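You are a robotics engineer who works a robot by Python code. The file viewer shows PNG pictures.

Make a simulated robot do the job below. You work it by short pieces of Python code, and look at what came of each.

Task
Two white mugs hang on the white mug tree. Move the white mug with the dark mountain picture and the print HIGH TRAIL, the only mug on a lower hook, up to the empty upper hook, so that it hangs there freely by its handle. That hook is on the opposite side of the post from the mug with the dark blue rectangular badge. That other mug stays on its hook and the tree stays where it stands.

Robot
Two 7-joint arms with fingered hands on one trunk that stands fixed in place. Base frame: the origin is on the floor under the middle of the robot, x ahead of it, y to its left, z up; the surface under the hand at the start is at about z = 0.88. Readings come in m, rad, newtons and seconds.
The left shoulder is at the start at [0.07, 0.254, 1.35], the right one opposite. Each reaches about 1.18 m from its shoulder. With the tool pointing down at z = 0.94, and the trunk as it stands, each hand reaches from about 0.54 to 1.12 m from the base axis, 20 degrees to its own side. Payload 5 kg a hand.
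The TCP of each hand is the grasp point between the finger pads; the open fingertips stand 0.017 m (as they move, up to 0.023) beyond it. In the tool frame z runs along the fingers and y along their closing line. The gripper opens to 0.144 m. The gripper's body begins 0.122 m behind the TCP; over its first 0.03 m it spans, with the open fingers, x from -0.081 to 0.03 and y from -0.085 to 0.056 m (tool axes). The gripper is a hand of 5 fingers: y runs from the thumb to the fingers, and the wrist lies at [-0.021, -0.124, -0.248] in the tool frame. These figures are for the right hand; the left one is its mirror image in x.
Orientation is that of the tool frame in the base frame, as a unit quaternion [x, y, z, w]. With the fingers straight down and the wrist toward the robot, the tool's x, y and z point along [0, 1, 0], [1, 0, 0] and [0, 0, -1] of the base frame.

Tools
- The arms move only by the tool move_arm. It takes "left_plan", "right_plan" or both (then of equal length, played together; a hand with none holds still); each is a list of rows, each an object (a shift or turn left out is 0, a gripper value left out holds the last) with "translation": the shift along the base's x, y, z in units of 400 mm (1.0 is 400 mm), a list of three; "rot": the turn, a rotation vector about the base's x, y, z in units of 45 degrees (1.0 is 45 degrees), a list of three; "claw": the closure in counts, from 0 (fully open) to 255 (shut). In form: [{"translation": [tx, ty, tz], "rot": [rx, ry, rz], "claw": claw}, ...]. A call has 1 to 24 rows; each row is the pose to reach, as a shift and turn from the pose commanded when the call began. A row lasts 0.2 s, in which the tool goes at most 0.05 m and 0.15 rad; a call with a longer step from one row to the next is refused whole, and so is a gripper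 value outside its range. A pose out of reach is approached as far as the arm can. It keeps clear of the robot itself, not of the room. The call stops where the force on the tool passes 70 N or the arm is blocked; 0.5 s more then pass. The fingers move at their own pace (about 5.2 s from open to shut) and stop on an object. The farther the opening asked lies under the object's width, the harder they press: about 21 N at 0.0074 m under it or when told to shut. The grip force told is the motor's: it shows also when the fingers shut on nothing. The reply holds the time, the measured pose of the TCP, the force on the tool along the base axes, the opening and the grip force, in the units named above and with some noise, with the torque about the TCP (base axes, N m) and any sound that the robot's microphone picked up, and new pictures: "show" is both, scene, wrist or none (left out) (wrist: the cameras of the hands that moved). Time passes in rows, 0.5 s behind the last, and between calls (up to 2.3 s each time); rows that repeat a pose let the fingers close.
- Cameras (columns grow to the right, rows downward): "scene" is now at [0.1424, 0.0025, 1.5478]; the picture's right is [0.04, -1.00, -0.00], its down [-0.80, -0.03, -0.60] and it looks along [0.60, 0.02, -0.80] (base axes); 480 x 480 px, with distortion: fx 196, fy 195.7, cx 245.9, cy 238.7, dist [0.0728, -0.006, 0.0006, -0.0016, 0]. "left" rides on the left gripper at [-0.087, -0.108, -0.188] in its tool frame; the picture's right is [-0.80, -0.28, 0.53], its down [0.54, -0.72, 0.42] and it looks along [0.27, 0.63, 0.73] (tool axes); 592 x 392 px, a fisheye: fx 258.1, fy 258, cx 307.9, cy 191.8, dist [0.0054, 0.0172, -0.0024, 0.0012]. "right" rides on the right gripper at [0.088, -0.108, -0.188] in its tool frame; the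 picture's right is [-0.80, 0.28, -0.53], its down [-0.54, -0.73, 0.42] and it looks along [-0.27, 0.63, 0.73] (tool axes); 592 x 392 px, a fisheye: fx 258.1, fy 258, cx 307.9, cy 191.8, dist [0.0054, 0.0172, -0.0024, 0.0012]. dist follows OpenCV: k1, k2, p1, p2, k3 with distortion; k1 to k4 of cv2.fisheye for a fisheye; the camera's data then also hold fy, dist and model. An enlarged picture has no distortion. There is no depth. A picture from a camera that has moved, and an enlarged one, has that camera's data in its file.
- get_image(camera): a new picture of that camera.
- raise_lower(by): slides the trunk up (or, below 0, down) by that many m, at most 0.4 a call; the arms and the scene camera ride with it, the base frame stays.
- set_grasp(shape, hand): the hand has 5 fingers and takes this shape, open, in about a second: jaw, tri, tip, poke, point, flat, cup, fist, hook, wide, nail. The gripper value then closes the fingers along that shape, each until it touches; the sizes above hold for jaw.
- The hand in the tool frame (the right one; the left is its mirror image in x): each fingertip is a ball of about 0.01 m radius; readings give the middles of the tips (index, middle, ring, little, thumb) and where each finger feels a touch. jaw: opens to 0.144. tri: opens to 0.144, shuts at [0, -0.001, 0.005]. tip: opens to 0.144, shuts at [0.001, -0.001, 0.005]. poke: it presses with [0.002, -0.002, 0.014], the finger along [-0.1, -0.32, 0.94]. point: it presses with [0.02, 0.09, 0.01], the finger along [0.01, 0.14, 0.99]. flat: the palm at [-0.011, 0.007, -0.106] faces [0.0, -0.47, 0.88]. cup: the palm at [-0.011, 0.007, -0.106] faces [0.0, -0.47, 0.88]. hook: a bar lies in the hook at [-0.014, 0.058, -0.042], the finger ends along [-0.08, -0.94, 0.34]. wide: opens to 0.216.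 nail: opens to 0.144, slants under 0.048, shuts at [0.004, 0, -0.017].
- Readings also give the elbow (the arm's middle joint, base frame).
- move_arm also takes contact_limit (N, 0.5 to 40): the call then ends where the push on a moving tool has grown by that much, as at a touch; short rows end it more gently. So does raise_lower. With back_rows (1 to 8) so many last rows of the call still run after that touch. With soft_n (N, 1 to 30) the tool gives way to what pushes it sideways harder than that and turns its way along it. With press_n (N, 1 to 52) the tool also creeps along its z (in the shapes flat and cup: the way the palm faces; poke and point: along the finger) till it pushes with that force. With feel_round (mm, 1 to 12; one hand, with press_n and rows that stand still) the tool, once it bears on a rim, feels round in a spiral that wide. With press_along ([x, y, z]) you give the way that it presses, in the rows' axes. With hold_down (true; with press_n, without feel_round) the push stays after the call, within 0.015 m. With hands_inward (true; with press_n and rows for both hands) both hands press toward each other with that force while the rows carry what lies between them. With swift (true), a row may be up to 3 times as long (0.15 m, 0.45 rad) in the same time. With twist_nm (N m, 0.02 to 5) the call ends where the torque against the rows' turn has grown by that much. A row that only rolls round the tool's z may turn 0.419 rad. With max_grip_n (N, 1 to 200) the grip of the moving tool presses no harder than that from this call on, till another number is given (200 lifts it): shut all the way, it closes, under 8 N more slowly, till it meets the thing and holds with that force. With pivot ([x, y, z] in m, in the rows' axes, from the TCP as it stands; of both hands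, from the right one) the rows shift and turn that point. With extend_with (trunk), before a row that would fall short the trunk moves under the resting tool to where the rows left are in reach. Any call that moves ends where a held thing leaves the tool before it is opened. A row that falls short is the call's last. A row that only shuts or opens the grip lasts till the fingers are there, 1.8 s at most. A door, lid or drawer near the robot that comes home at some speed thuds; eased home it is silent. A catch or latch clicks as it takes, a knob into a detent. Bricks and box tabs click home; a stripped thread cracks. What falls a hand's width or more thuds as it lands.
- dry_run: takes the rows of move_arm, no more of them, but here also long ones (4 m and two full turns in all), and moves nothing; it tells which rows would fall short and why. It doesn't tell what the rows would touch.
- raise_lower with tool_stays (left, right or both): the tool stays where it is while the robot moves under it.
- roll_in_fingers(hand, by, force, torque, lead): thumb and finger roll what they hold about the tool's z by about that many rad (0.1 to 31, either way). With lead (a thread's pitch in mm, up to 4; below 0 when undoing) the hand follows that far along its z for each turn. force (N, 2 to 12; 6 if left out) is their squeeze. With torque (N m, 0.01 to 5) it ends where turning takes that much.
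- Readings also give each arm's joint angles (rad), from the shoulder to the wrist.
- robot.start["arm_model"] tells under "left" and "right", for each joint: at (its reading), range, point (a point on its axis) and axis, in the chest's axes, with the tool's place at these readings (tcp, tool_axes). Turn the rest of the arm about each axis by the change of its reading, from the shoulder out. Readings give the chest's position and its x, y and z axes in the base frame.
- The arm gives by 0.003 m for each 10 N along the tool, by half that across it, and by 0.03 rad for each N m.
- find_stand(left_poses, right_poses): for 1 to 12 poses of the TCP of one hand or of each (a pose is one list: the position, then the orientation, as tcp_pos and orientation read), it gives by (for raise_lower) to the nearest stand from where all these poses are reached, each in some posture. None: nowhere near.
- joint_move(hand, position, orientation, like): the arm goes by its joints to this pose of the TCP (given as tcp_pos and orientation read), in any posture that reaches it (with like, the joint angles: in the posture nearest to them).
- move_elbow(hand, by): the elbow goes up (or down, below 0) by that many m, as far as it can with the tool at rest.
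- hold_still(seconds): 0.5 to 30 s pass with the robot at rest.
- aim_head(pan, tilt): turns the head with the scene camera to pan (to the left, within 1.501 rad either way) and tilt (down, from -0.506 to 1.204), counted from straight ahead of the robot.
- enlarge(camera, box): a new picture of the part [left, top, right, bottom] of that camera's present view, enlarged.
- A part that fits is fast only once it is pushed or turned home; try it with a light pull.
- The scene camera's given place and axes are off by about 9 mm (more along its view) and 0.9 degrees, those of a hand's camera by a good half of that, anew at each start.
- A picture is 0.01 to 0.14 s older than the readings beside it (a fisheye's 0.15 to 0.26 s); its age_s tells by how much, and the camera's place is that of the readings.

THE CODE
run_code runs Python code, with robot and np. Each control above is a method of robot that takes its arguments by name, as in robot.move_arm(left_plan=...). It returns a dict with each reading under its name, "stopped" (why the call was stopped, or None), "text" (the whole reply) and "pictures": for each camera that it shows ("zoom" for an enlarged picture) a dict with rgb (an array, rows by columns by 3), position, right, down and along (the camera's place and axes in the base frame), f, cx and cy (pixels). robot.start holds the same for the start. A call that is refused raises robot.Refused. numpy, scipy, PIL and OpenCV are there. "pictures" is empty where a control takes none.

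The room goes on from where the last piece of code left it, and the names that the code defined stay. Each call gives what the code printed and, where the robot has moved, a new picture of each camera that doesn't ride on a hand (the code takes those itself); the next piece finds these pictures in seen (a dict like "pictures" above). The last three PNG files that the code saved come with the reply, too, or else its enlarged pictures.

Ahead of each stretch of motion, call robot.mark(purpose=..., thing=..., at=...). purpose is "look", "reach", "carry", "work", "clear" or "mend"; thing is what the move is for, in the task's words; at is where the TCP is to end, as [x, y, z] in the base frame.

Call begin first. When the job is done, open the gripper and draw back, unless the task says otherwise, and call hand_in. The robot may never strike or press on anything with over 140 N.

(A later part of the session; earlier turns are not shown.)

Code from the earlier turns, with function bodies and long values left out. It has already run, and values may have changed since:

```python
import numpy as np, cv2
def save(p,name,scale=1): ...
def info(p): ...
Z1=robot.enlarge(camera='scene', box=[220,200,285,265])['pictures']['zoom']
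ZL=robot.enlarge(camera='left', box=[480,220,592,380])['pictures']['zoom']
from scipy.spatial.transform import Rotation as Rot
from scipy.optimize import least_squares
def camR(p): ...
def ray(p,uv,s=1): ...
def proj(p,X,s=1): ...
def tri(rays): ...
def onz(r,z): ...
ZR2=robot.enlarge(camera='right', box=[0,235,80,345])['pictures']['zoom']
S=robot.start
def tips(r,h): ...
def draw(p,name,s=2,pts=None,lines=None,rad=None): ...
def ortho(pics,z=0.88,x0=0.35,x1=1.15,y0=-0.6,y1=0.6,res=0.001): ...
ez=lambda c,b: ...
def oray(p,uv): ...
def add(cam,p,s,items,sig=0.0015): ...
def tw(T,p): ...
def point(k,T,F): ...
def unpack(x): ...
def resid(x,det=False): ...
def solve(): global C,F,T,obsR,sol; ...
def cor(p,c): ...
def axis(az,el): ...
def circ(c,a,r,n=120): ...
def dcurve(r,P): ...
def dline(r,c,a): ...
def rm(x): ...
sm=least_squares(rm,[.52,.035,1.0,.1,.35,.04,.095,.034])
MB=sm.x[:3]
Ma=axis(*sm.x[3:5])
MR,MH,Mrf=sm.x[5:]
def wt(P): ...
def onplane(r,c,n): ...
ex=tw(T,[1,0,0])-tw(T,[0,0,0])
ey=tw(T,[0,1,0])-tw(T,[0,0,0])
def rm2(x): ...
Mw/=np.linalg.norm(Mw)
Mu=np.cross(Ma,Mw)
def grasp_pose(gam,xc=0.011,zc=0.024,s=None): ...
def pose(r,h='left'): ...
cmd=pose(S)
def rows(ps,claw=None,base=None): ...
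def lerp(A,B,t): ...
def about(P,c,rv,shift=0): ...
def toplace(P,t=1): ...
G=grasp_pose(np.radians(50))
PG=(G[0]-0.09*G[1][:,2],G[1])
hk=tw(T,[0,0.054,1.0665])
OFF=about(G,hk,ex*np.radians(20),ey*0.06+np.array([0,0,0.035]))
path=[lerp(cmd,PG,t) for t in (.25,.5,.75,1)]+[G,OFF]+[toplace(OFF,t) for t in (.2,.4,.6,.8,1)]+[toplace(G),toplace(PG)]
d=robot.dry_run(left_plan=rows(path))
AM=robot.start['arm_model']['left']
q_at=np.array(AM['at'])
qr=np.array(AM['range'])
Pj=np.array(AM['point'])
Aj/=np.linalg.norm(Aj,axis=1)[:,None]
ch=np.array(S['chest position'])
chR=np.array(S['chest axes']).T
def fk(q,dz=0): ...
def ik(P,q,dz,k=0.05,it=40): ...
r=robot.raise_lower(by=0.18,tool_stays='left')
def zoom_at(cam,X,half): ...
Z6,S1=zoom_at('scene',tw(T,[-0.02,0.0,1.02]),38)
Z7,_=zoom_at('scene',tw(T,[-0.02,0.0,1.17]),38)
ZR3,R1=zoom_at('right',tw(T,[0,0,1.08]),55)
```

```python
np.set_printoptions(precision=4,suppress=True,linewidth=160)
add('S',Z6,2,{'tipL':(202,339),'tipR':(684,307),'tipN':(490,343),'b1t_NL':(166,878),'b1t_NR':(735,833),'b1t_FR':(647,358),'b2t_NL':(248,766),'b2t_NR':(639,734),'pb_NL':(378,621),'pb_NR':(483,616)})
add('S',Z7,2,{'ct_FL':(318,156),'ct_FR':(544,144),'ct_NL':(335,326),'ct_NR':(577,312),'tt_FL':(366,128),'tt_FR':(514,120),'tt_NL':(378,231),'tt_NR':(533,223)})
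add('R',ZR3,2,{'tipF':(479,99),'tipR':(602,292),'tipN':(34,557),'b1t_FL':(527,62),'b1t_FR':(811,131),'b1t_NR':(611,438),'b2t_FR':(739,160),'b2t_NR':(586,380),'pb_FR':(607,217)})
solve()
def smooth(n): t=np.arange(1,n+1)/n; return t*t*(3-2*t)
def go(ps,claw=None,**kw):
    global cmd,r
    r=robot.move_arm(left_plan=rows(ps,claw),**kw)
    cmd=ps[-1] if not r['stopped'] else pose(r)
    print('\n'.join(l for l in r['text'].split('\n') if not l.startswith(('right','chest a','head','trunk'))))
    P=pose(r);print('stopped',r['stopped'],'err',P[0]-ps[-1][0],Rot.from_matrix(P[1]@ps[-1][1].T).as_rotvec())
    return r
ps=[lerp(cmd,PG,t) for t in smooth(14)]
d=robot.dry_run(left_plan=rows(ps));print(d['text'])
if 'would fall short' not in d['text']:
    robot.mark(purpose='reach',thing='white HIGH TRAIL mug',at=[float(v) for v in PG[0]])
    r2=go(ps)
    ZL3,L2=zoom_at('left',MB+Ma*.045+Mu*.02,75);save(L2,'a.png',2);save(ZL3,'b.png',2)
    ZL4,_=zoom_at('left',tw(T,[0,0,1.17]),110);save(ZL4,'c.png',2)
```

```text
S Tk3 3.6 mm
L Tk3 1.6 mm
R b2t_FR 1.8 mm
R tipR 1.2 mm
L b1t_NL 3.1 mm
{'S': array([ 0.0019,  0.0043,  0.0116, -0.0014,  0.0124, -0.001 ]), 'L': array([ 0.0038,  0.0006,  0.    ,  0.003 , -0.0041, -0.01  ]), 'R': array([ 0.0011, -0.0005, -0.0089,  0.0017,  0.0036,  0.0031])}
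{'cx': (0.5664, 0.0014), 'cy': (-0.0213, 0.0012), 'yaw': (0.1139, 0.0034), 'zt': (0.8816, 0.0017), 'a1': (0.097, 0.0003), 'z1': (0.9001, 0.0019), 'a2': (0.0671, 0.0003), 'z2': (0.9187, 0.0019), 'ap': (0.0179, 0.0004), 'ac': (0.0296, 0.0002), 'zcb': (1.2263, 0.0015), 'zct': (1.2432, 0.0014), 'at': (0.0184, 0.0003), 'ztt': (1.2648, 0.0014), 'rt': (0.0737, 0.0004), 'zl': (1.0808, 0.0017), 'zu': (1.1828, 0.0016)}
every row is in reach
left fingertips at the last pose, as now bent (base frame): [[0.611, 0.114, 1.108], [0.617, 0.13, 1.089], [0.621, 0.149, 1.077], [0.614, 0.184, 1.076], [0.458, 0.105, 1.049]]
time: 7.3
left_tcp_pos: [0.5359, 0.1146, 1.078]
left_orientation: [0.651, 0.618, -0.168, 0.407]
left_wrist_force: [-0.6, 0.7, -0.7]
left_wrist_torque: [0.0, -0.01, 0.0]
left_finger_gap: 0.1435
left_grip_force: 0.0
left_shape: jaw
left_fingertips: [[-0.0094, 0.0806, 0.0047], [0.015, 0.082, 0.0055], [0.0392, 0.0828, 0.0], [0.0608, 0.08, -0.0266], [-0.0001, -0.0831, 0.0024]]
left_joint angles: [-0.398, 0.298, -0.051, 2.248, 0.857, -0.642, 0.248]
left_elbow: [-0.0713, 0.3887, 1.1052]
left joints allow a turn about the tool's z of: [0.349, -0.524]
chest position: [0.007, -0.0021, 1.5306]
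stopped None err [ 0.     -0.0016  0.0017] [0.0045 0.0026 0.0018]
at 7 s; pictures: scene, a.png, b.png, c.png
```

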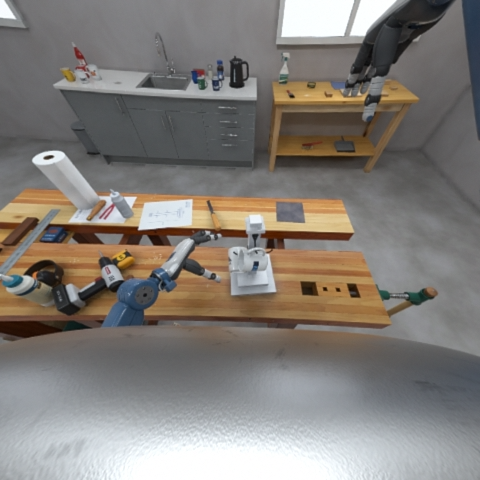

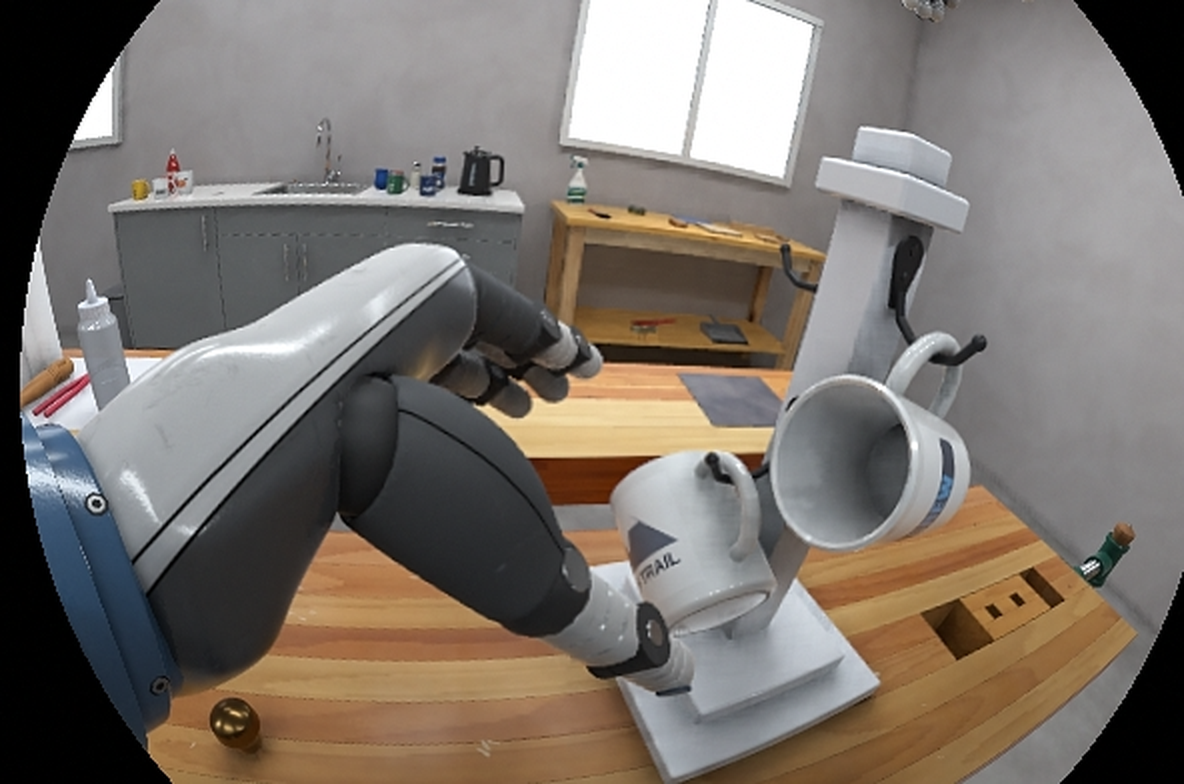

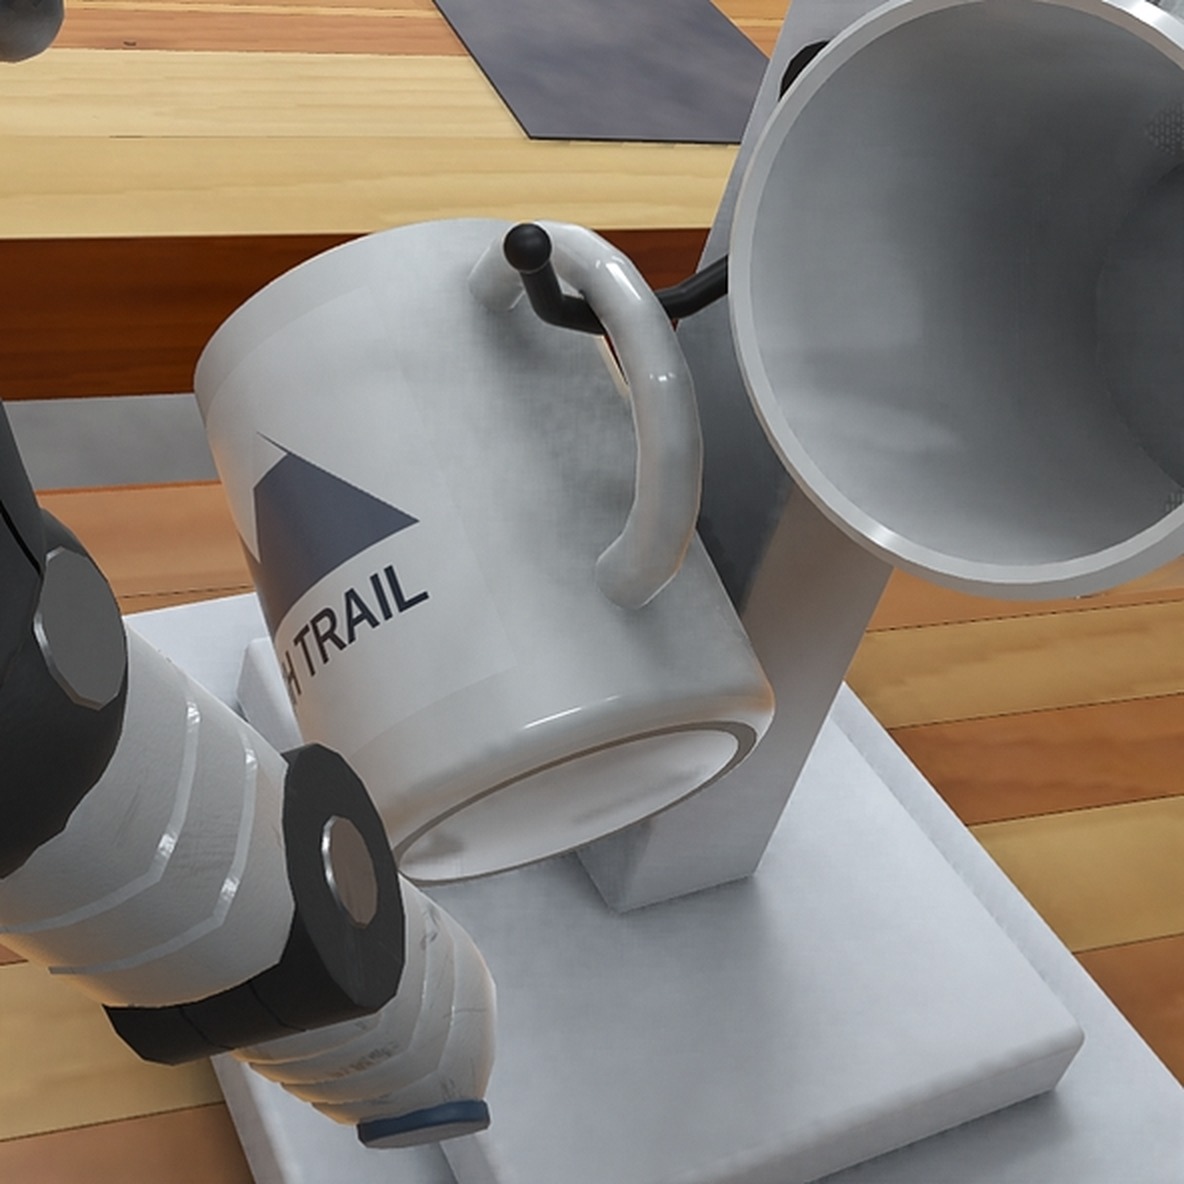

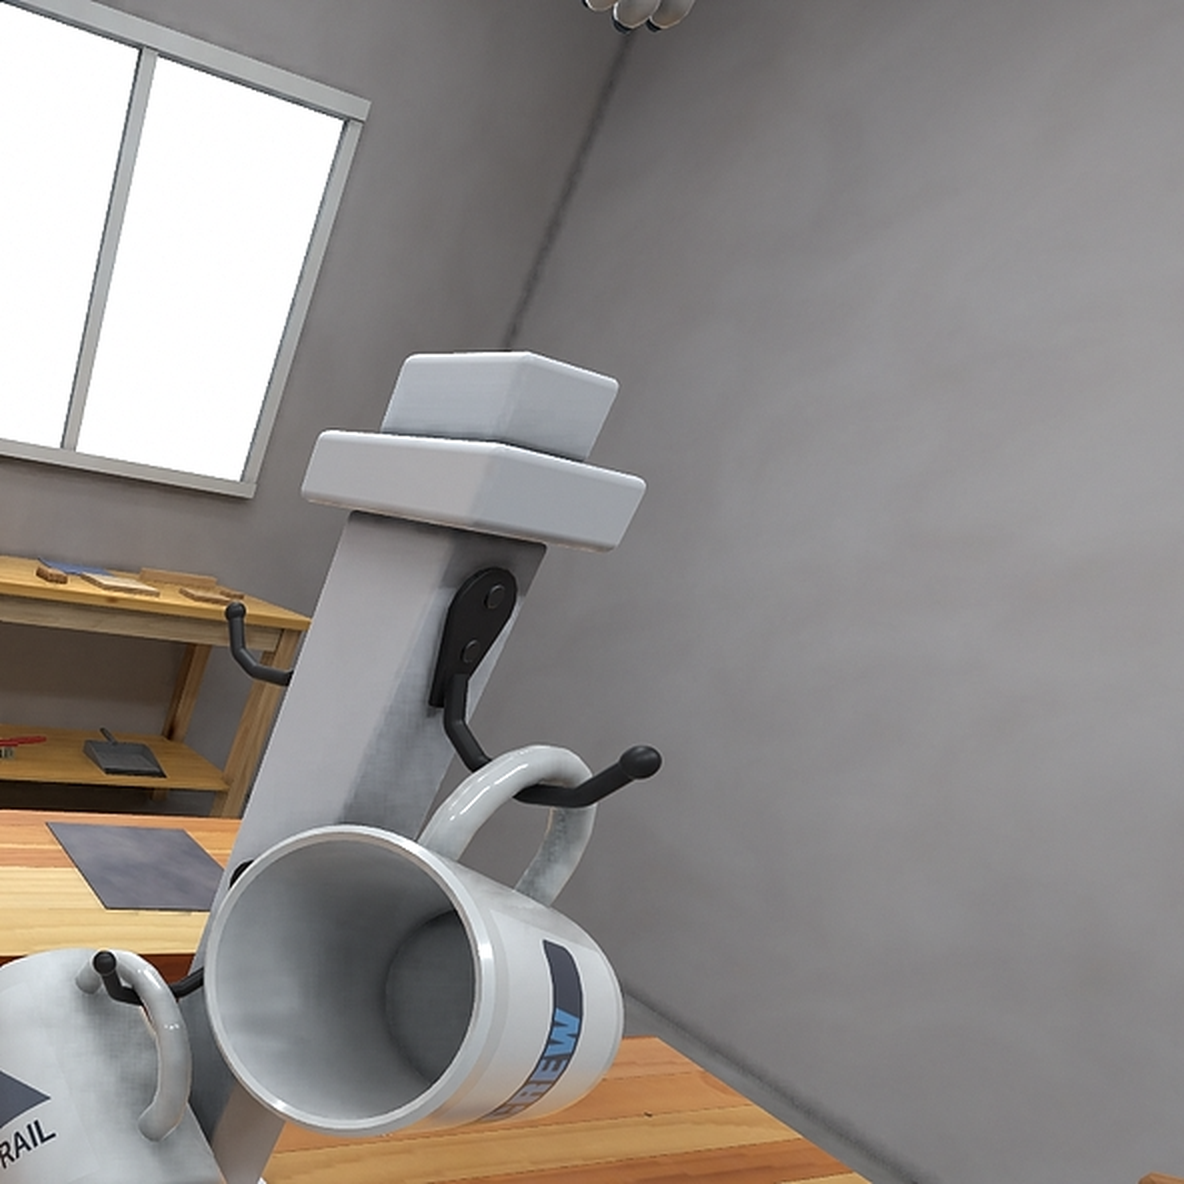

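```python
add('L',ZL3,2,{'tipL':(527,247),'pb_NL':(620,913),'pb_NR':(755,875),'b2t_NR':(1087,1035),'Ts4':(529,138)})
add('L',ZL4,2,{'tipF':(235,611),'tipN':(641,762),'ct_FL':(321,430),'cb_FL':(299,499),'ct_NR':(650,479),'cb_NR':(611,553),'tt_FL':(408,354),'tt_NR':(622,380),'Ts1':(47,822),'Ts2':(182,832),'Tk1':(648,1114)})
solve()
def fitmug(rimo,footo,silo,x0,fix=None):
    mk=lambda L:[ray(cor(p,c),u,s) for p,c,s,us in L for u in us]
    rim,foot,sil=mk(rimo),mk(footo),mk(silo)
    def rm(x):
        B=x[:3];a=axis(x[3],x[4]);R,H,rf=x[5:] if fix is None else fix
        return np.array([dcurve(r,circ(B+a*(H-.001),a,R)) for r in rim]+[dcurve(r,circ(B,a,rf)) for r in foot]+[dline(r,B,a)-R for r in sil])*1000
    s=least_squares(rm,x0,loss='soft_l1');print(s.x,np.degrees(s.x[3:5]),s.fun.round(1));return s.x
rimo=[(ZL,'L',1.5,[(517,248),(560,207),(640,193),(720,207),(750,240),(715,277),(630,293),(550,283)]),(ZR2,'R',2,[(25,140),(100,112),(200,108),(320,123),(375,155),(330,181),(230,185),(80,171)]),(Z1,'S',2,[(80,293),(130,260),(200,241),(270,237)]),(ZL3,'L',2,[(195,380),(225,323),(300,265),(400,227),(480,218)]),(Z6,'S',2,[(130,297),(190,273),(270,265),(350,280)])]
footo=[(Z1,'S',2,[(112,696),(260,650),(412,683),(260,733),(170,662),(360,658),(160,723),(360,718)]),(ZL3,'L',2,[(756,735),(700,718),(600,741),(500,786),(420,839),(420,884),(500,875),(600,841),(700,790)])]
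silo=[(Z1,'S',2,[(75,330),(80,480),(85,640),(434,640)]),(ZL,'L',1.5,[(560,307),(650,400)]),(ZL3,'L',2,[(212,455),(255,590),(300,720),(700,540),(740,612)])]
x=fitmug(rimo,footo,silo,sm.x)
MB=x[:3];Ma=axis(*x[3:5]);MR,MH,Mrf=x[5:]
Mw=np.cross([0,0,1.],Ma);Mw/=np.linalg.norm(Mw);Mu=np.cross(Ma,Mw)
ex=tw(T,[1,0,0])-tw(T,[0,0,0]);ey=tw(T,[0,1,0])-tw(T,[0,0,0]);c0=tw(T,[0,0,0])
print(wt(MB),wt(MB+Ma*MH))
cZL3=cor(ZL3,'L');cZL4=cor(ZL4,'L')
print('left hook');print(np.array([wt(onplane(ray(cZL3,u,2),c0,ex)) for u in [(725,275),(682,300),(662,304),(598,316),(552,306),(540,282),(527,247)]]))
print('near hook');print(np.array([wt(onplane(ray(cZL4,u,2),c0,ey)) for u in [(460,680),(455,722),(478,762),(525,793),(578,797),(610,780),(641,762)]]))
print('ball r',24/2/ZL3['f']*((point('tipL',T,F)-cZL3['position'])@cZL3['along']))
def oncyl(r,B,a,R):
    o,d=r;o2=o-B;o2=o2-a*(o2@a);d2=d-a*(d@a);A=d2@d2;b=o2@d2;t=(-b-np.sqrt(b*b-A*(o2@o2-R*R)))/A;return o+d*t
for rr in [ray(cZL3,(622,578),2),ray(cZL3,(495,285),2),ray(cor(ZL,'L'),(752,314),1.5),ray(cor(ZR3,'R'),(372,183),2)]:
    X=oncyl(rr,MB,Ma,MR)-MB;print('root',X@Ma,X@Mu,X@Mw)
```

```text
S Tk2 1.7 mm
S Tk3 4.8 mm
L Tk3 2.0 mm
S cb_NR 1.4 mm
R b2t_FR 2.1 mm
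R tipR 1.2 mm
L b1t_FR 1.9 mm
L b1t_NL 2.9 mm
R pb_FR 1.9 mm
L pb_NL 1.7 mm
{'S': array([ 0.0033,  0.0067,  0.0122,  0.0013,  0.0119, -0.002 ]), 'L': array([ 0.0054, -0.0005, -0.0017,  0.0053, -0.0098, -0.0092]), 'R': array([ 0.0043, -0.0004, -0.0068,  0.0025,  0.0023,  0.0043])}
{'cx': (0.568, 0.001), 'cy': (-0.0225, 0.0006), 'yaw': (0.1153, 0.0024), 'zt': (0.8791, 0.001), 'a1': (0.0974, 0.0003), 'z1': (0.8974, 0.0013), 'a2': (0.0672, 0.0003), 'z2': (0.9162, 0.001), 'ap': (0.0182, 0.0003), 'ac': (0.0292, 0.0001), 'zcb': (1.2226, 0.0007), 'zct': (1.241, 0.0007), 'at': (0.0182, 0.0002), 'ztt': (1.2622, 0.0007), 'rt': (0.0742, 0.0003), 'zl': (1.0778, 0.0008), 'zu': (1.1803, 0.0007)}
[0.526  0.0332 0.9839 0.1019 0.3309 0.0408 0.0966 0.0345] [ 5.8389 18.9566] [ 0.3  0.1  0.   0.4  0.2  0.7  0.4  1.1  0.1  0.   0.6  0.8  0.3  1.1  0.6  0.   0.2  0.4  0.7  0.8  0.3  0.6  0.3  0.4  0.4  0.1  0.4  0.7  0.7  0.2  0.1
  0.2  0.1  0.4  0.5  0.9  0.1  0.1  0.5  0.5  0.3  1.4  0.4  0.4  0.3  0.  -0.7 -0.7 -0.6 -0.4  1.7  1.4  0.3 -0.1 -1.  -0.6  0.1]
[-0.0353  0.0601  0.9839] [0.0561 0.0589 1.0153]
left hook
[[-0.      0.0305  1.0674]
 [ 0.      0.0382  1.0629]
 [ 0.      0.0423  1.0625]
 [ 0.      0.0554  1.0615]
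 [-0.      0.0657  1.0649]
 [ 0.      0.0696  1.0702]
 [ 0.      0.0743  1.0777]]
near hook
[[-0.0232  0.      1.184 ]
 [-0.0271 -0.      1.1729]
 [-0.0384  0.      1.1653]
 [-0.0537  0.      1.1628]
 [-0.0658  0.      1.1672]
 [-0.0703  0.      1.1738]
 [-0.0743  0.      1.1802]]
ball r 0.003880519184748289
root 0.022039350894057754 0.04080634730737095 -0.0011770234478661523
root 0.07967085587666242 0.04074887864711666 -0.002464194344847621
root 0.08042952392494652 0.04081582805598845 -0.0007820133442641512
root 0.07746552135011965 0.0407818215956998 -0.0018402152328065246
at 7 s; pictures: none, as the robot has not moved
```

```python
rl=np.radians(3.2);Hu=np.cos(rl)*Mu-np.sin(rl)*Mw;Hw=np.cos(rl)*Mw+np.sin(rl)*Mu
M0=(MB.copy(),np.c_[Ma,Hw,Hu])
hp=np.array([(onplane(ray(cZL3,u,2),MB,Hw)-MB)@M0[1] for u in [(622,578),(657,545),(668,480),(664,400),(640,320),(605,270),(565,245),(522,256),(495,285)]]);print(hp)
print('handle half width',32/2/ZL3['f']*((MB+Hu*.065+Ma*.04-cZL3['position'])@cZL3['along']))
from scipy.interpolate import splprep,splev
hpc=hp.copy();tck,_=splprep(hpc[:,[0,2]].T,s=3e-6);a_,u_=splev(np.linspace(0,1,60),tck);HL=np.c_[a_,0*a_,u_];hr=0.005
hk2=np.array([(0.021,0.006),(0.027,-0.0074),(0.0384,-0.015),(0.054,-0.017),(0.0657,-0.013),(0.0742,0)])
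hk2=np.concatenate([np.linspace(hk2[i],hk2[i+1],12) for i in range(5)]);hkr=np.full(len(hk2),0.0028);hkr[-1]=0.004
def hookpts(which):
    return tw(T,np.c_[0*hk2[:,0],hk2[:,0],hk2[:,1]+T['zl']]) if which=='L' else tw(T,np.c_[hk2[:,0],0*hk2[:,0],hk2[:,1]+T['zu']])
def clear(M,which='L'):
    Q=(hookpts(which)-M[0])@M[1]
    dh=(np.linalg.norm(Q[:,None]-HL[None],axis=2).min(1)-hkr-hr).min()
    db=(np.hypot(Q[:,1],Q[:,2])-MR-hkr).min()
    return dh,db
print('rest',clear(M0))
hk=tw(T,[0,0.0555,T['zl']-0.0142])
for roll in (0,10,20,30):
    print('roll',roll)
    for dy in (-0.004,0,0.005,0.01,0.015,0.02,0.025,0.03):
        best=max(((min(clear(about(M0,hk,ex*np.radians(roll),ey*dy+[0,0,dz]+ex*dx))),dz,dx) for dz in np.arange(0,0.04,0.001) for dx in (-.004,0,.004)))
        print('  ',dy,np.round(best,4))
def muglines(M):
    B=M[0];a=M[1][:,0]
    return [circ(B,a,Mrf),circ(B+a*(MH-.001),a,MR),HL@M[1].T+B]
draw(cZL3,'a.png',2,lines=muglines(M0)+[hookpts('L')])
```

```text
[[ 0.0226 -0.      0.0394]
 [ 0.0225 -0.      0.0511]
 [ 0.0288 -0.      0.0605]
 [ 0.0387 -0.      0.0681]
 [ 0.0515 -0.      0.0717]
 [ 0.0628 -0.      0.0697]
 [ 0.0724 -0.      0.0635]
 [ 0.0785  0.      0.0517]
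 [ 0.0795 -0.      0.0411]]
handle half width 0.005179870884839692
rest (np.float64(9.907922886068319e-05), np.float64(0.017831487893802))
roll 0
   -0.004 [0.0095 0.01   0.004 ]
   0 [0.0088 0.011  0.004 ]
   0.005 [0.0058 0.015  0.004 ]
   0.01 [0.0036 0.018  0.004 ]
   0.015 [0.0033 0.021  0.004 ]
   0.02 [0.0039 0.022  0.004 ]
   0.025 [0.0056 0.022  0.004 ]
   0.03 [0.0078 0.021  0.004 ]
roll 10
   -0.004 [0.0093 0.01   0.004 ]
   0 [0.0095 0.011  0.004 ]
   0.005 [0.0067 0.015  0.004 ]
   0.01 [0.0049 0.019  0.004 ]
   0.015 [0.0046 0.022  0.004 ]
   0.02 [0.0052 0.024  0.004 ]
   0.025 [0.0072 0.025  0.004 ]
   0.03 [0.0102 0.025  0.004 ]
roll 20
   -0.004 [0.0092 0.01   0.004 ]
   0 [0.0096 0.011  0.004 ]
   0.005 [0.0075 0.015  0.004 ]
   0.01 [0.0058 0.02   0.004 ]
   0.015 [0.0058 0.023  0.004 ]
   0.02 [0.0075 0.026  0.004 ]
   0.025 [0.0099 0.028  0.004 ]
   0.03 [0.0131 0.029  0.004 ]
roll 30
   -0.004 [0.008 0.009 0.004]
   0 [0.009 0.01  0.004]
   0.005 [0.0081 0.013  0.    ]
   0.01 [0.0069 0.021  0.004 ]
   0.015 [0.0078 0.026  0.004 ]
   0.02 [0.0102 0.029  0.004 ]
   0.025 [0.0124 0.031  0.004 ]
   0.03 [0.0152 0.032  0.004 ]
at 7 s; pictures: a.png
```

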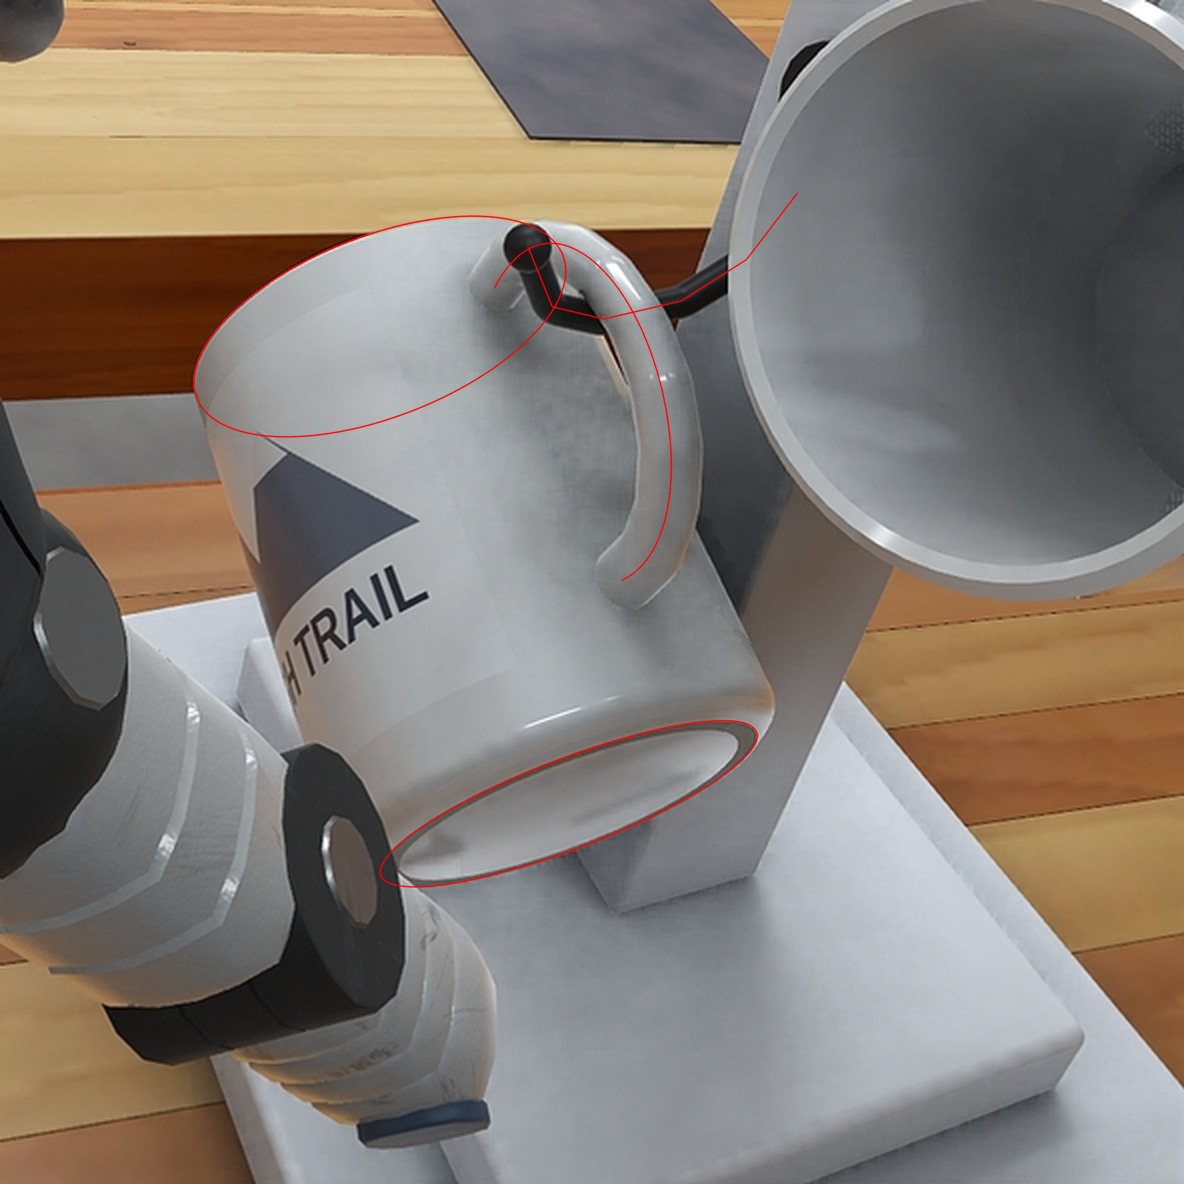

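```python
G=grasp_pose(np.radians(50),xc=0.010,zc=0.025,s=MH/2+0.001)
robot.mark(purpose='reach',thing='white HIGH TRAIL mug',at=[float(v) for v in G[0]])
off=pose(r)[0]-cmd[0];print(off)
ps=[lerp(cmd,G,t) for t in smooth(9)]
r3=go(ps,claw=np.linspace(8,48,9))
ZL5,L3=zoom_at('left',MB+Ma*.045+Mu*.02,105);draw(cor(ZL5,'L'),'a.png',2,tips(r,'left'),muglines(M0),0.01)
Z8,_=zoom_at('scene',G[0]+[0,0.03,0],32);draw(cor(Z8,'S'),'b.png',2,tips(r,'left'),None,0.01)
ZR4,_=zoom_at('right',G[0],35);draw(cor(ZR4,'R'),'c.png',2,tips(r,'left'))
```

```text
[ 0.     -0.0016  0.0017]
time: 9.6
left_tcp_pos: [0.563, 0.049, 1.0246]
left_orientation: [0.651, 0.618, -0.168, 0.407]
left_wrist_force: [0.1, 0.0, -0.4]
left_wrist_torque: [-0.01, 0.01, 0.01]
left_finger_gap: 0.116
left_grip_force: 0.0
left_shape: jaw
left_fingertips: [[-0.0083, 0.069, 0.0057], [0.0151, 0.0695, 0.0053], [0.0393, 0.0704, 0.0001], [0.0605, 0.0696, -0.0206], [-0.0008, -0.0688, 0.004]]
left_joint angles: [-0.325, 0.208, -0.183, 2.1, 0.747, -0.562, 0.22]
left_elbow: [-0.0445, 0.3467, 1.0878]
left joints allow a turn about the tool's z of: [0.349, -0.349]
chest position: [0.0073, -0.0025, 1.5307]
stopped None err [-0.0005 -0.0008  0.0022] [0.0045 0.0031 0.0009]
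at 10 s; pictures: scene, a.png, b.png, c.png
```

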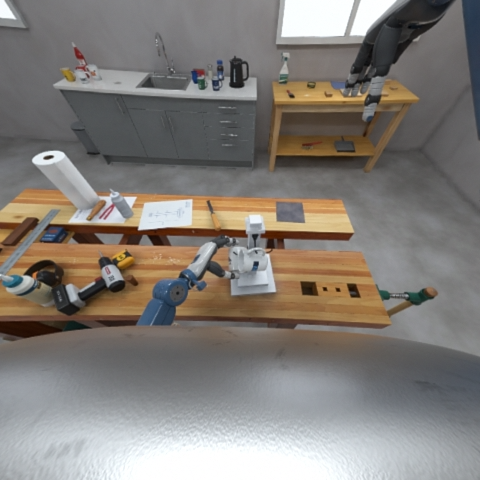

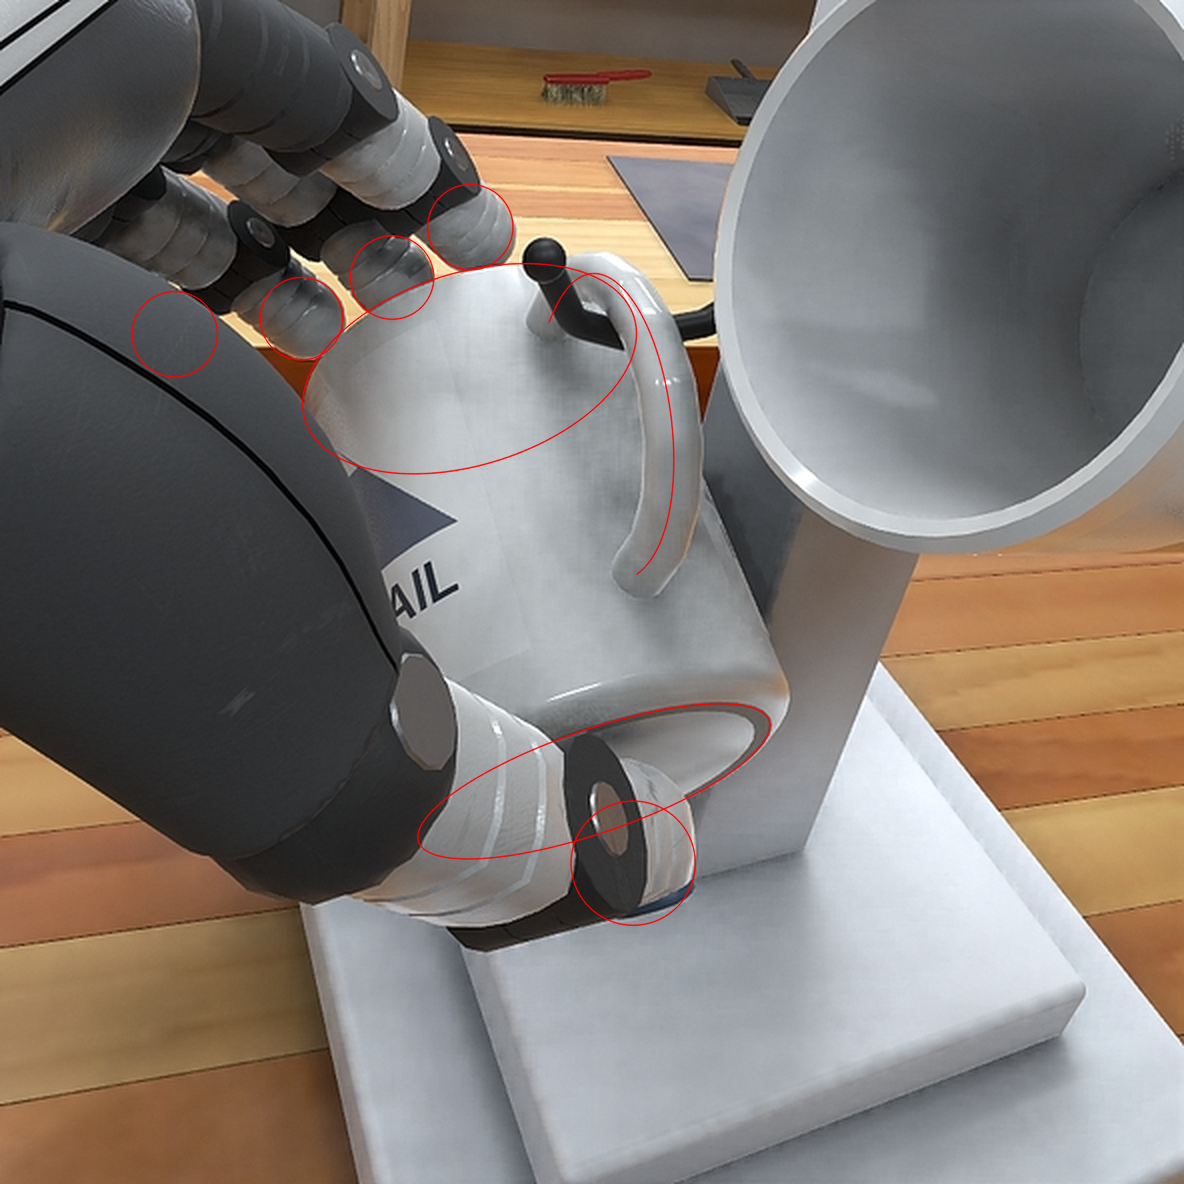

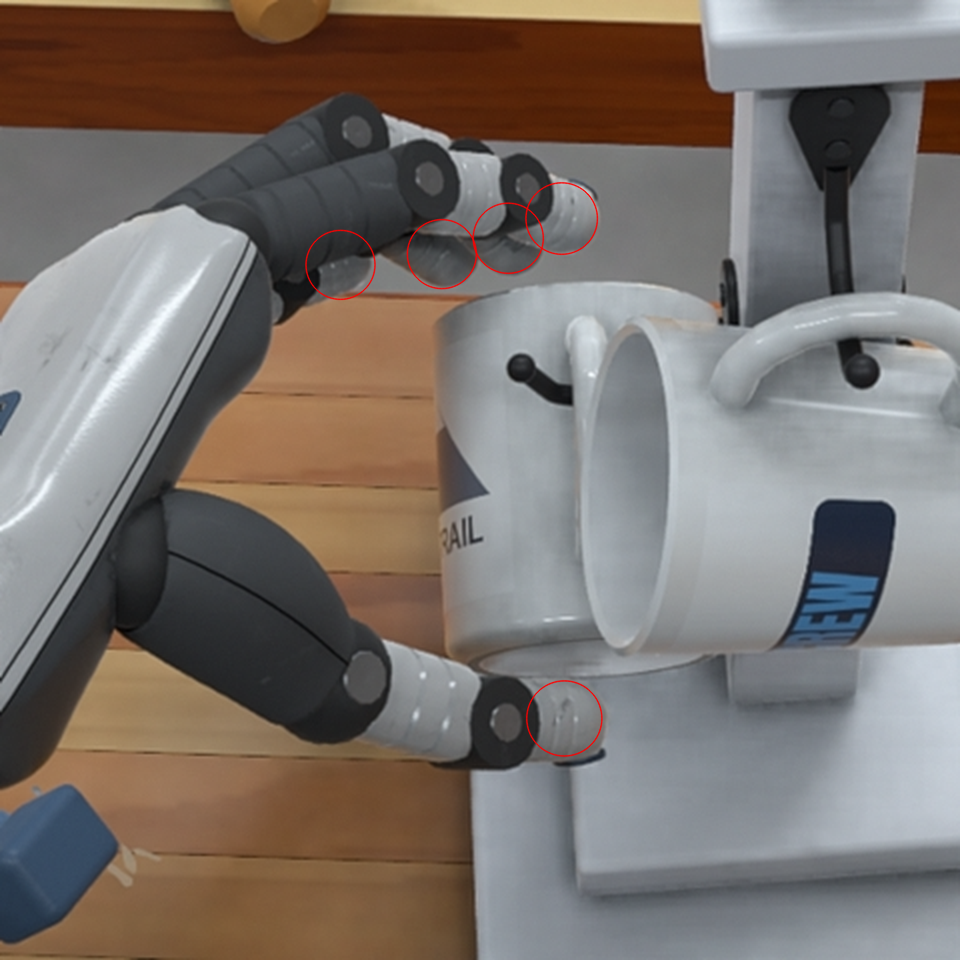

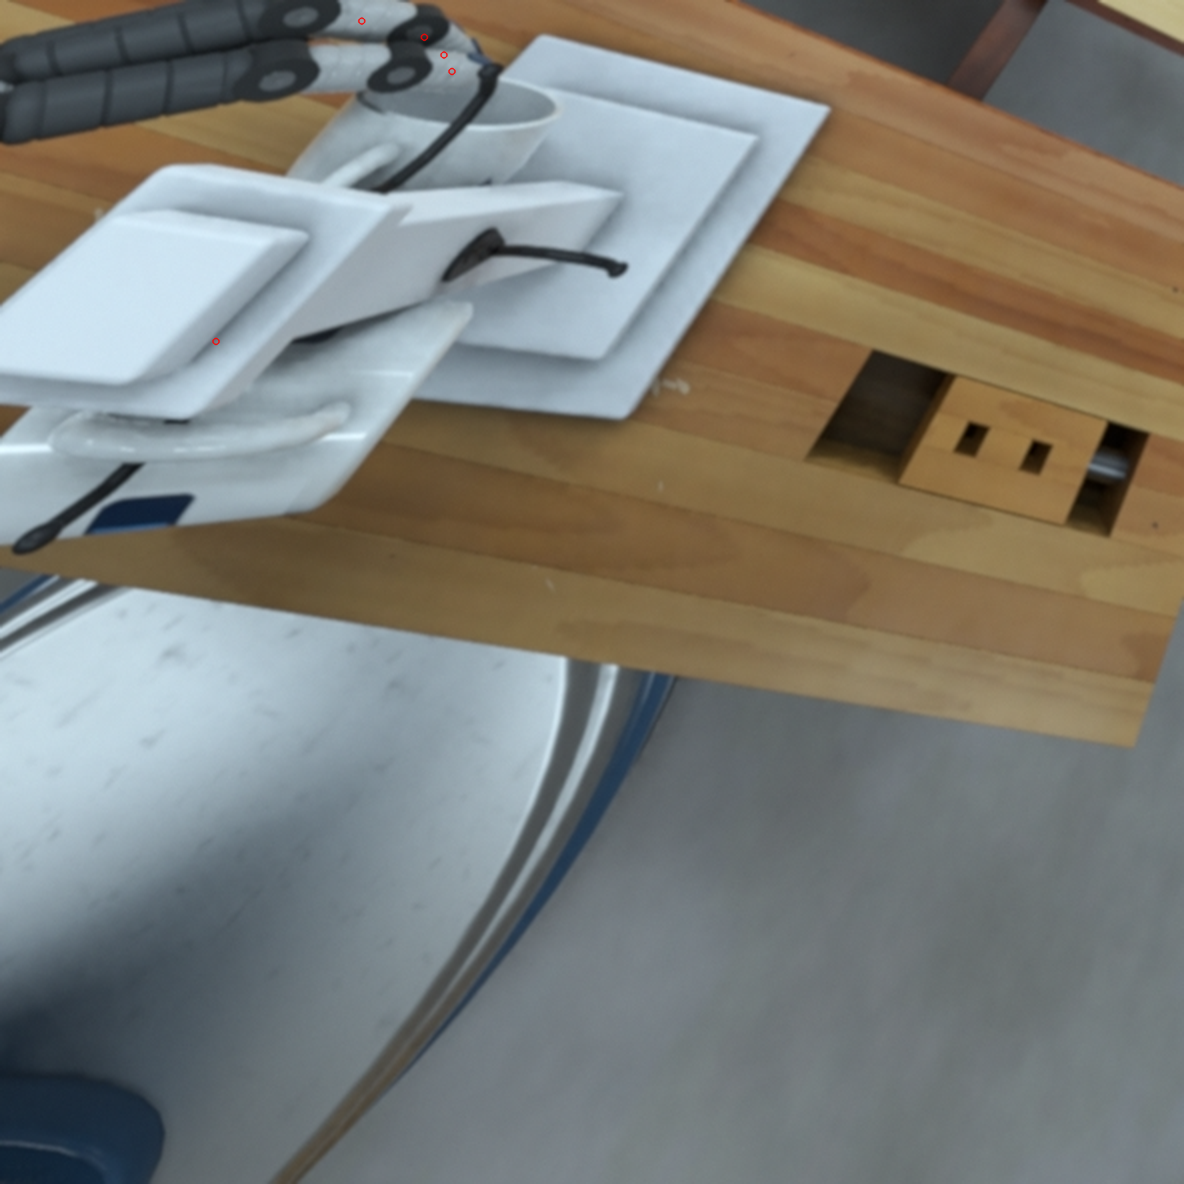

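```python
G2=(G[0]-Ma*0.002-np.array([0,0,0.0015]),G[1])
robot.mark(purpose='reach',thing='white HIGH TRAIL mug',at=[float(v) for v in G2[0]])
ps=[lerp(cmd,G2,t) for t in (.5,1,1,1)]
r4=go(ps,claw=[58,68,90,125])
ZL6,L4=zoom_at('left',MB+Ma*.045+Mu*.02,105);draw(cor(ZL6,'L'),'a.png',2,None,muglines(M0),0.01)
Z9,_=zoom_at('scene',G[0]+[0,0.03,0],32);draw(cor(Z9,'S'),'b.png',2,tips(r,'left'),None,0.01)
```

```text
time: 12.0
left_tcp_pos: [0.5602, 0.0489, 1.0214]
left_orientation: [0.652, 0.618, -0.167, 0.407]
left_wrist_force: [0.3, -0.8, 0.1]
left_mean force: [-0.19, -0.49, -0.02]
left_wrist_torque: [0.05, -0.01, 0.01]
left_finger_gap: 0.0808
left_grip_force: 20.9
left_shape: jaw
left_fingertips: [[-0.0075, 0.0529, 0.0049], [0.0152, 0.0468, 0.0036], [0.0392, 0.0585, -0.0004], [0.0609, 0.0518, -0.0173], [0.0008, -0.0517, 0.0043]]
left_touch: [[-0.0111, 0.0508, -0.006], -, [0.039, 0.051, -0.0005], -, [0.0008, -0.0449, 0.0039]]
left_joint angles: [-0.33, 0.208, -0.185, 2.1, 0.747, -0.559, 0.218]
left_elbow: [-0.045, 0.3432, 1.0834]
left joints allow a turn about the tool's z of: [0.349, -0.349]
chest position: [0.0075, -0.0026, 1.5307]
stopped None err [-0.0014 -0.0007  0.0011] [0.0065 0.0014 0.0005]
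at 12 s; pictures: scene, a.png, b.png
```

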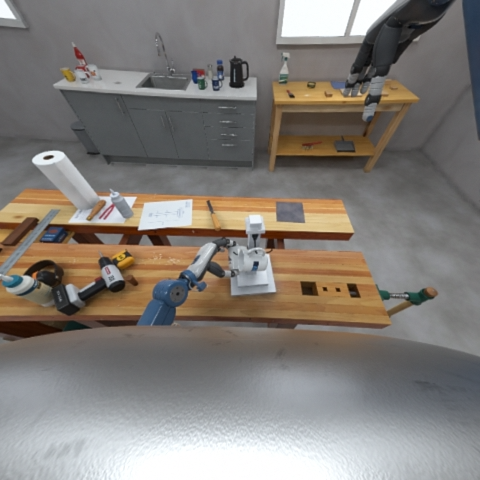

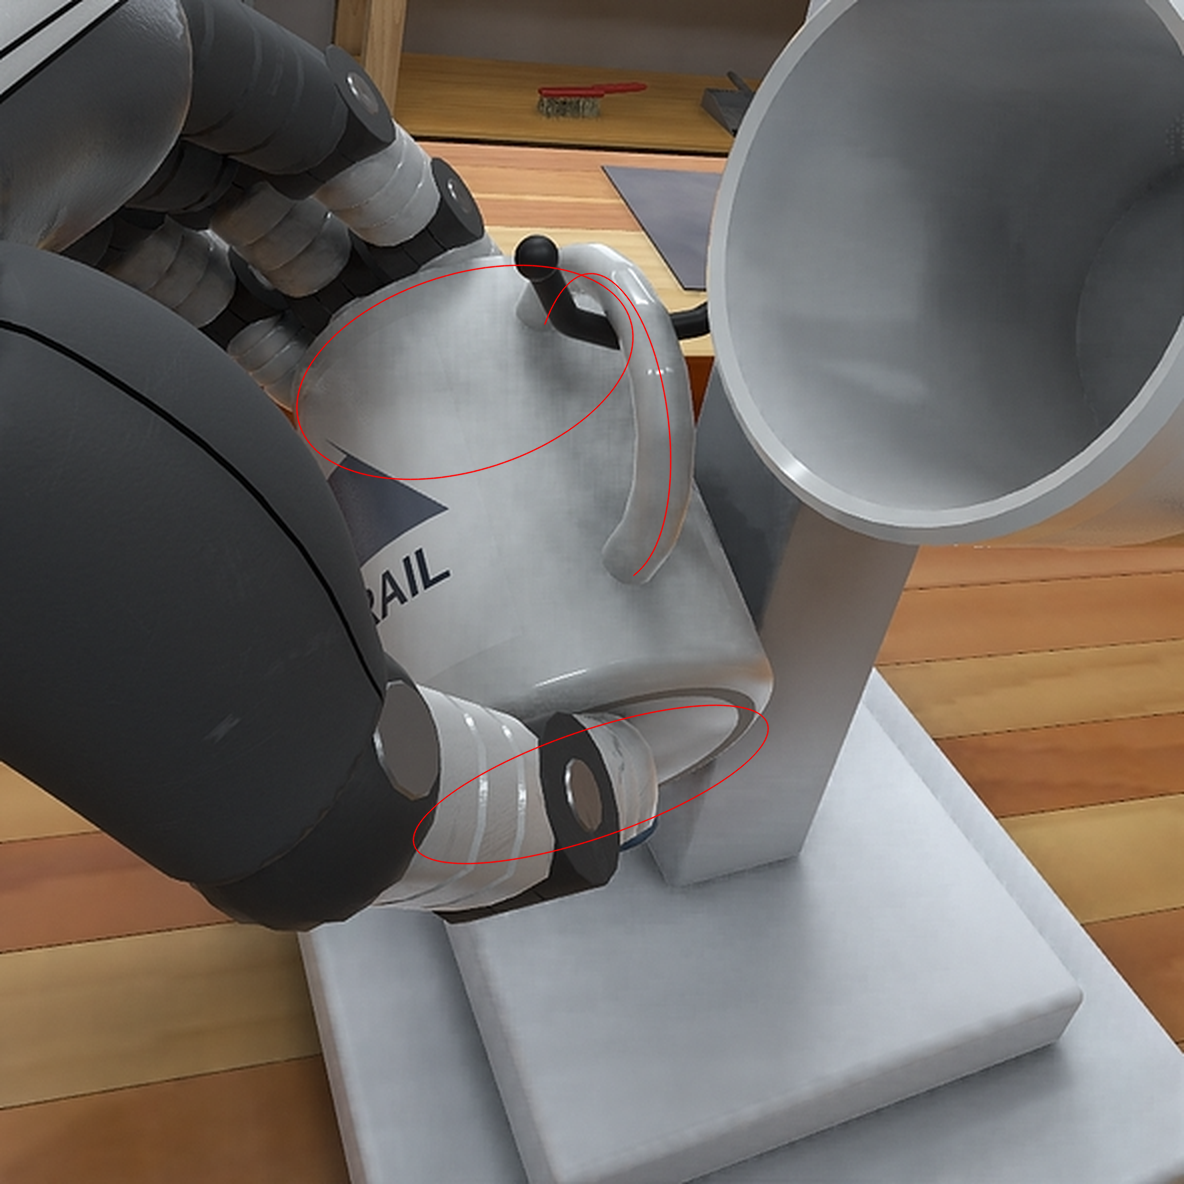

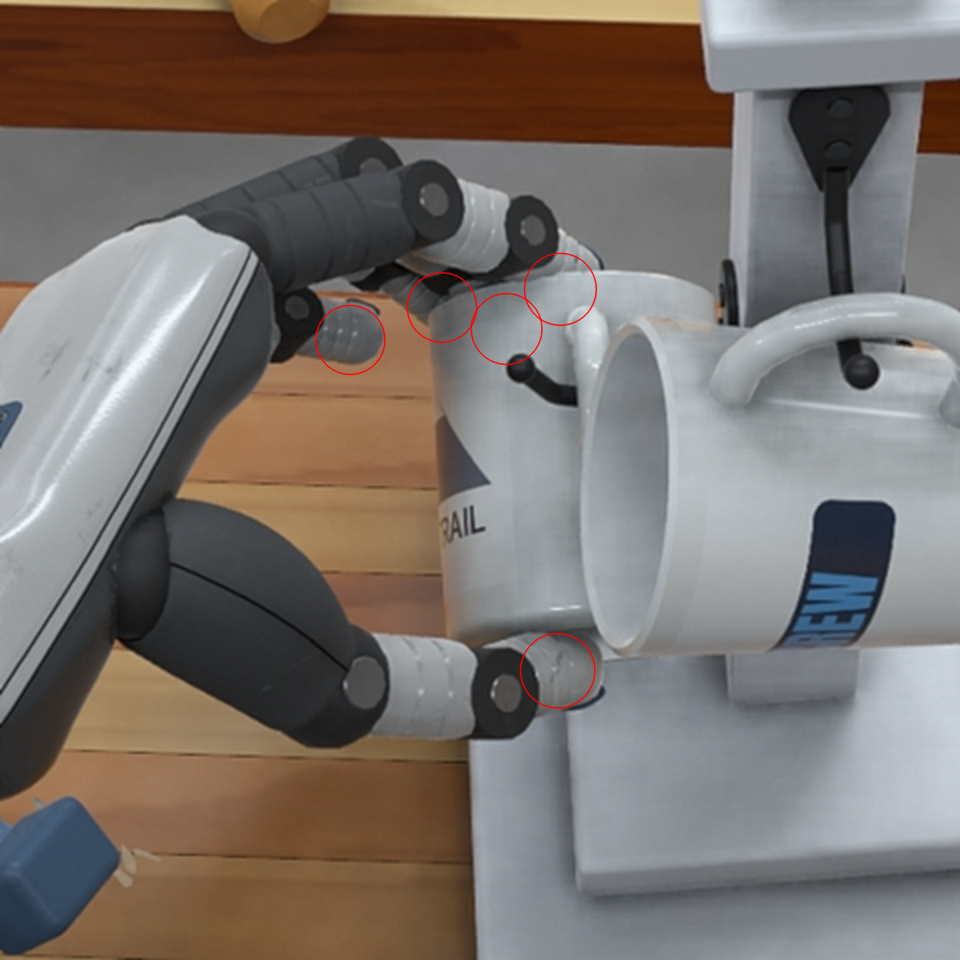

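```python
feat={}
for k,u in {'mt':(419,521),'L':(429,597)}.items(): feat[k]=(oncyl(ray(cZL3,u,2),MB,Ma,MR)-MB)@M0[1]
print(feat,[proj(cor(ZL5,'L'),M0[0]+M0[1]@v,2) for v in feat.values()],[proj(cor(Z8,'S'),M0[0]+M0[1]@v,2) for v in feat.values()])
def fit6(M,items):
    # items: (pic,cam,scale,kind,uvs,weight)
    L=[(kind,ray(cor(p,c),u,s),w) for p,c,s,kind,us,w in items for u in us]
    def mk(x): return about(M,M[0]+M[1][:,0]*.048,x[3:],x[:3])
    def f(x):
        B,R=mk(x);a=R[:,0];ft,rm,hl=muglines((B,R));out=[]
        for kind,rr,w in L:
            if kind=='rim': out.append(dcurve(rr,rm)*w)
            elif kind=='foot': out.append(dcurve(rr,ft)*w)
            elif kind=='handle': out.append(dcurve(rr,hl)*w)
            elif kind=='sil': out.append((dline(rr,B,a)-MR)*w)
            else: out+=list(np.cross(B+R@feat[kind]-rr[0],rr[1])*w)
        return np.r_[np.array(out)*1000,x[:3]*50,x[3:]*3]
    s=least_squares(f,np.zeros(6),loss='soft_l1');print('shift',s.x[:3],'turn',np.degrees(s.x[3:]),s.fun[:-6].round(1));return mk(s.x)
M1=fit6(M0,[(ZL6,'L',2,'mt',[(447,509)],1),(ZL6,'L',2,'L',[(450,574)],1),(ZL6,'L',2,'foot',[(756,707),(715,688),(650,694),(600,706),(730,745),(680,777)],1),(ZL6,'L',2,'rim',[(298,375),(335,318),(420,272),(500,257)],1),(ZL6,'L',2,'handle',[(628,558),(656,520),(664,450),(658,370),(630,295),(590,260)],1),(ZL6,'L',2,'sil',[(705,505),(745,600)],.5),
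(Z9,'S',2,'mt',[(491,483)],.5),(Z9,'S',2,'sil',[(431,350),(441,590)],.5),(Z9,'S',2,'rim',[(480,281),(620,271),(690,282)],.5)])
print(wt(M1[0]),wt(M1[0]+M1[1][:,0]*MH),clear(M1))
def inhand(M,P): return P[1].T@(M[0]-P[0]),P[1].T@M[1]
def mug_of(P,H): return P[0]+P[1]@H[0],P[1]@H[1]
def tool_of(M,H): R=M[1]@H[1].T;return M[0]-R@H[0],R
H1=inhand(M1,pose(r));print(H1)
draw(cor(ZL6,'L'),'a.png',2,None,muglines(M1)+[hookpts('L')])
```

```text
{'mt': array([0.0408, 0.0274, 0.0303]), 'L': array([0.0286, 0.0295, 0.0282])} [array([[454.8553, 521.3847]]), array([[456.3871, 589.0401]])] [array([[488.4506, 493.5568]]), array([[482.2803, 540.1346]])]
shift [ 0.0048  0.0002 -0.    ] turn [ 0.771  -0.9028  0.562 ] [ 0.1  0.2  0.1 -0.1 -0.  -0.1  0.1  0.   0.1  0.2  0.2  0.2  0.4  0.2  0.2  0.5  0.3  0.2  0.3  0.1  0.1  0.8 -0.2 -0.2 -0.1  0.3 -0.   0.1  0.2  0.6  0.
  0.2]
[-0.0302  0.0595  0.9832] [0.0606 0.0588 1.0161] (np.float64(-0.00025073432888874595), np.float64(0.019261605901292094))
(array([ 0.0118, -0.0412,  0.0268]), array([[-0.009 ,  0.5927, -0.8054],
       [ 0.9998, -0.0083, -0.0173],
       [-0.0169, -0.8054, -0.5925]]))
at 12 s; pictures: a.png
```

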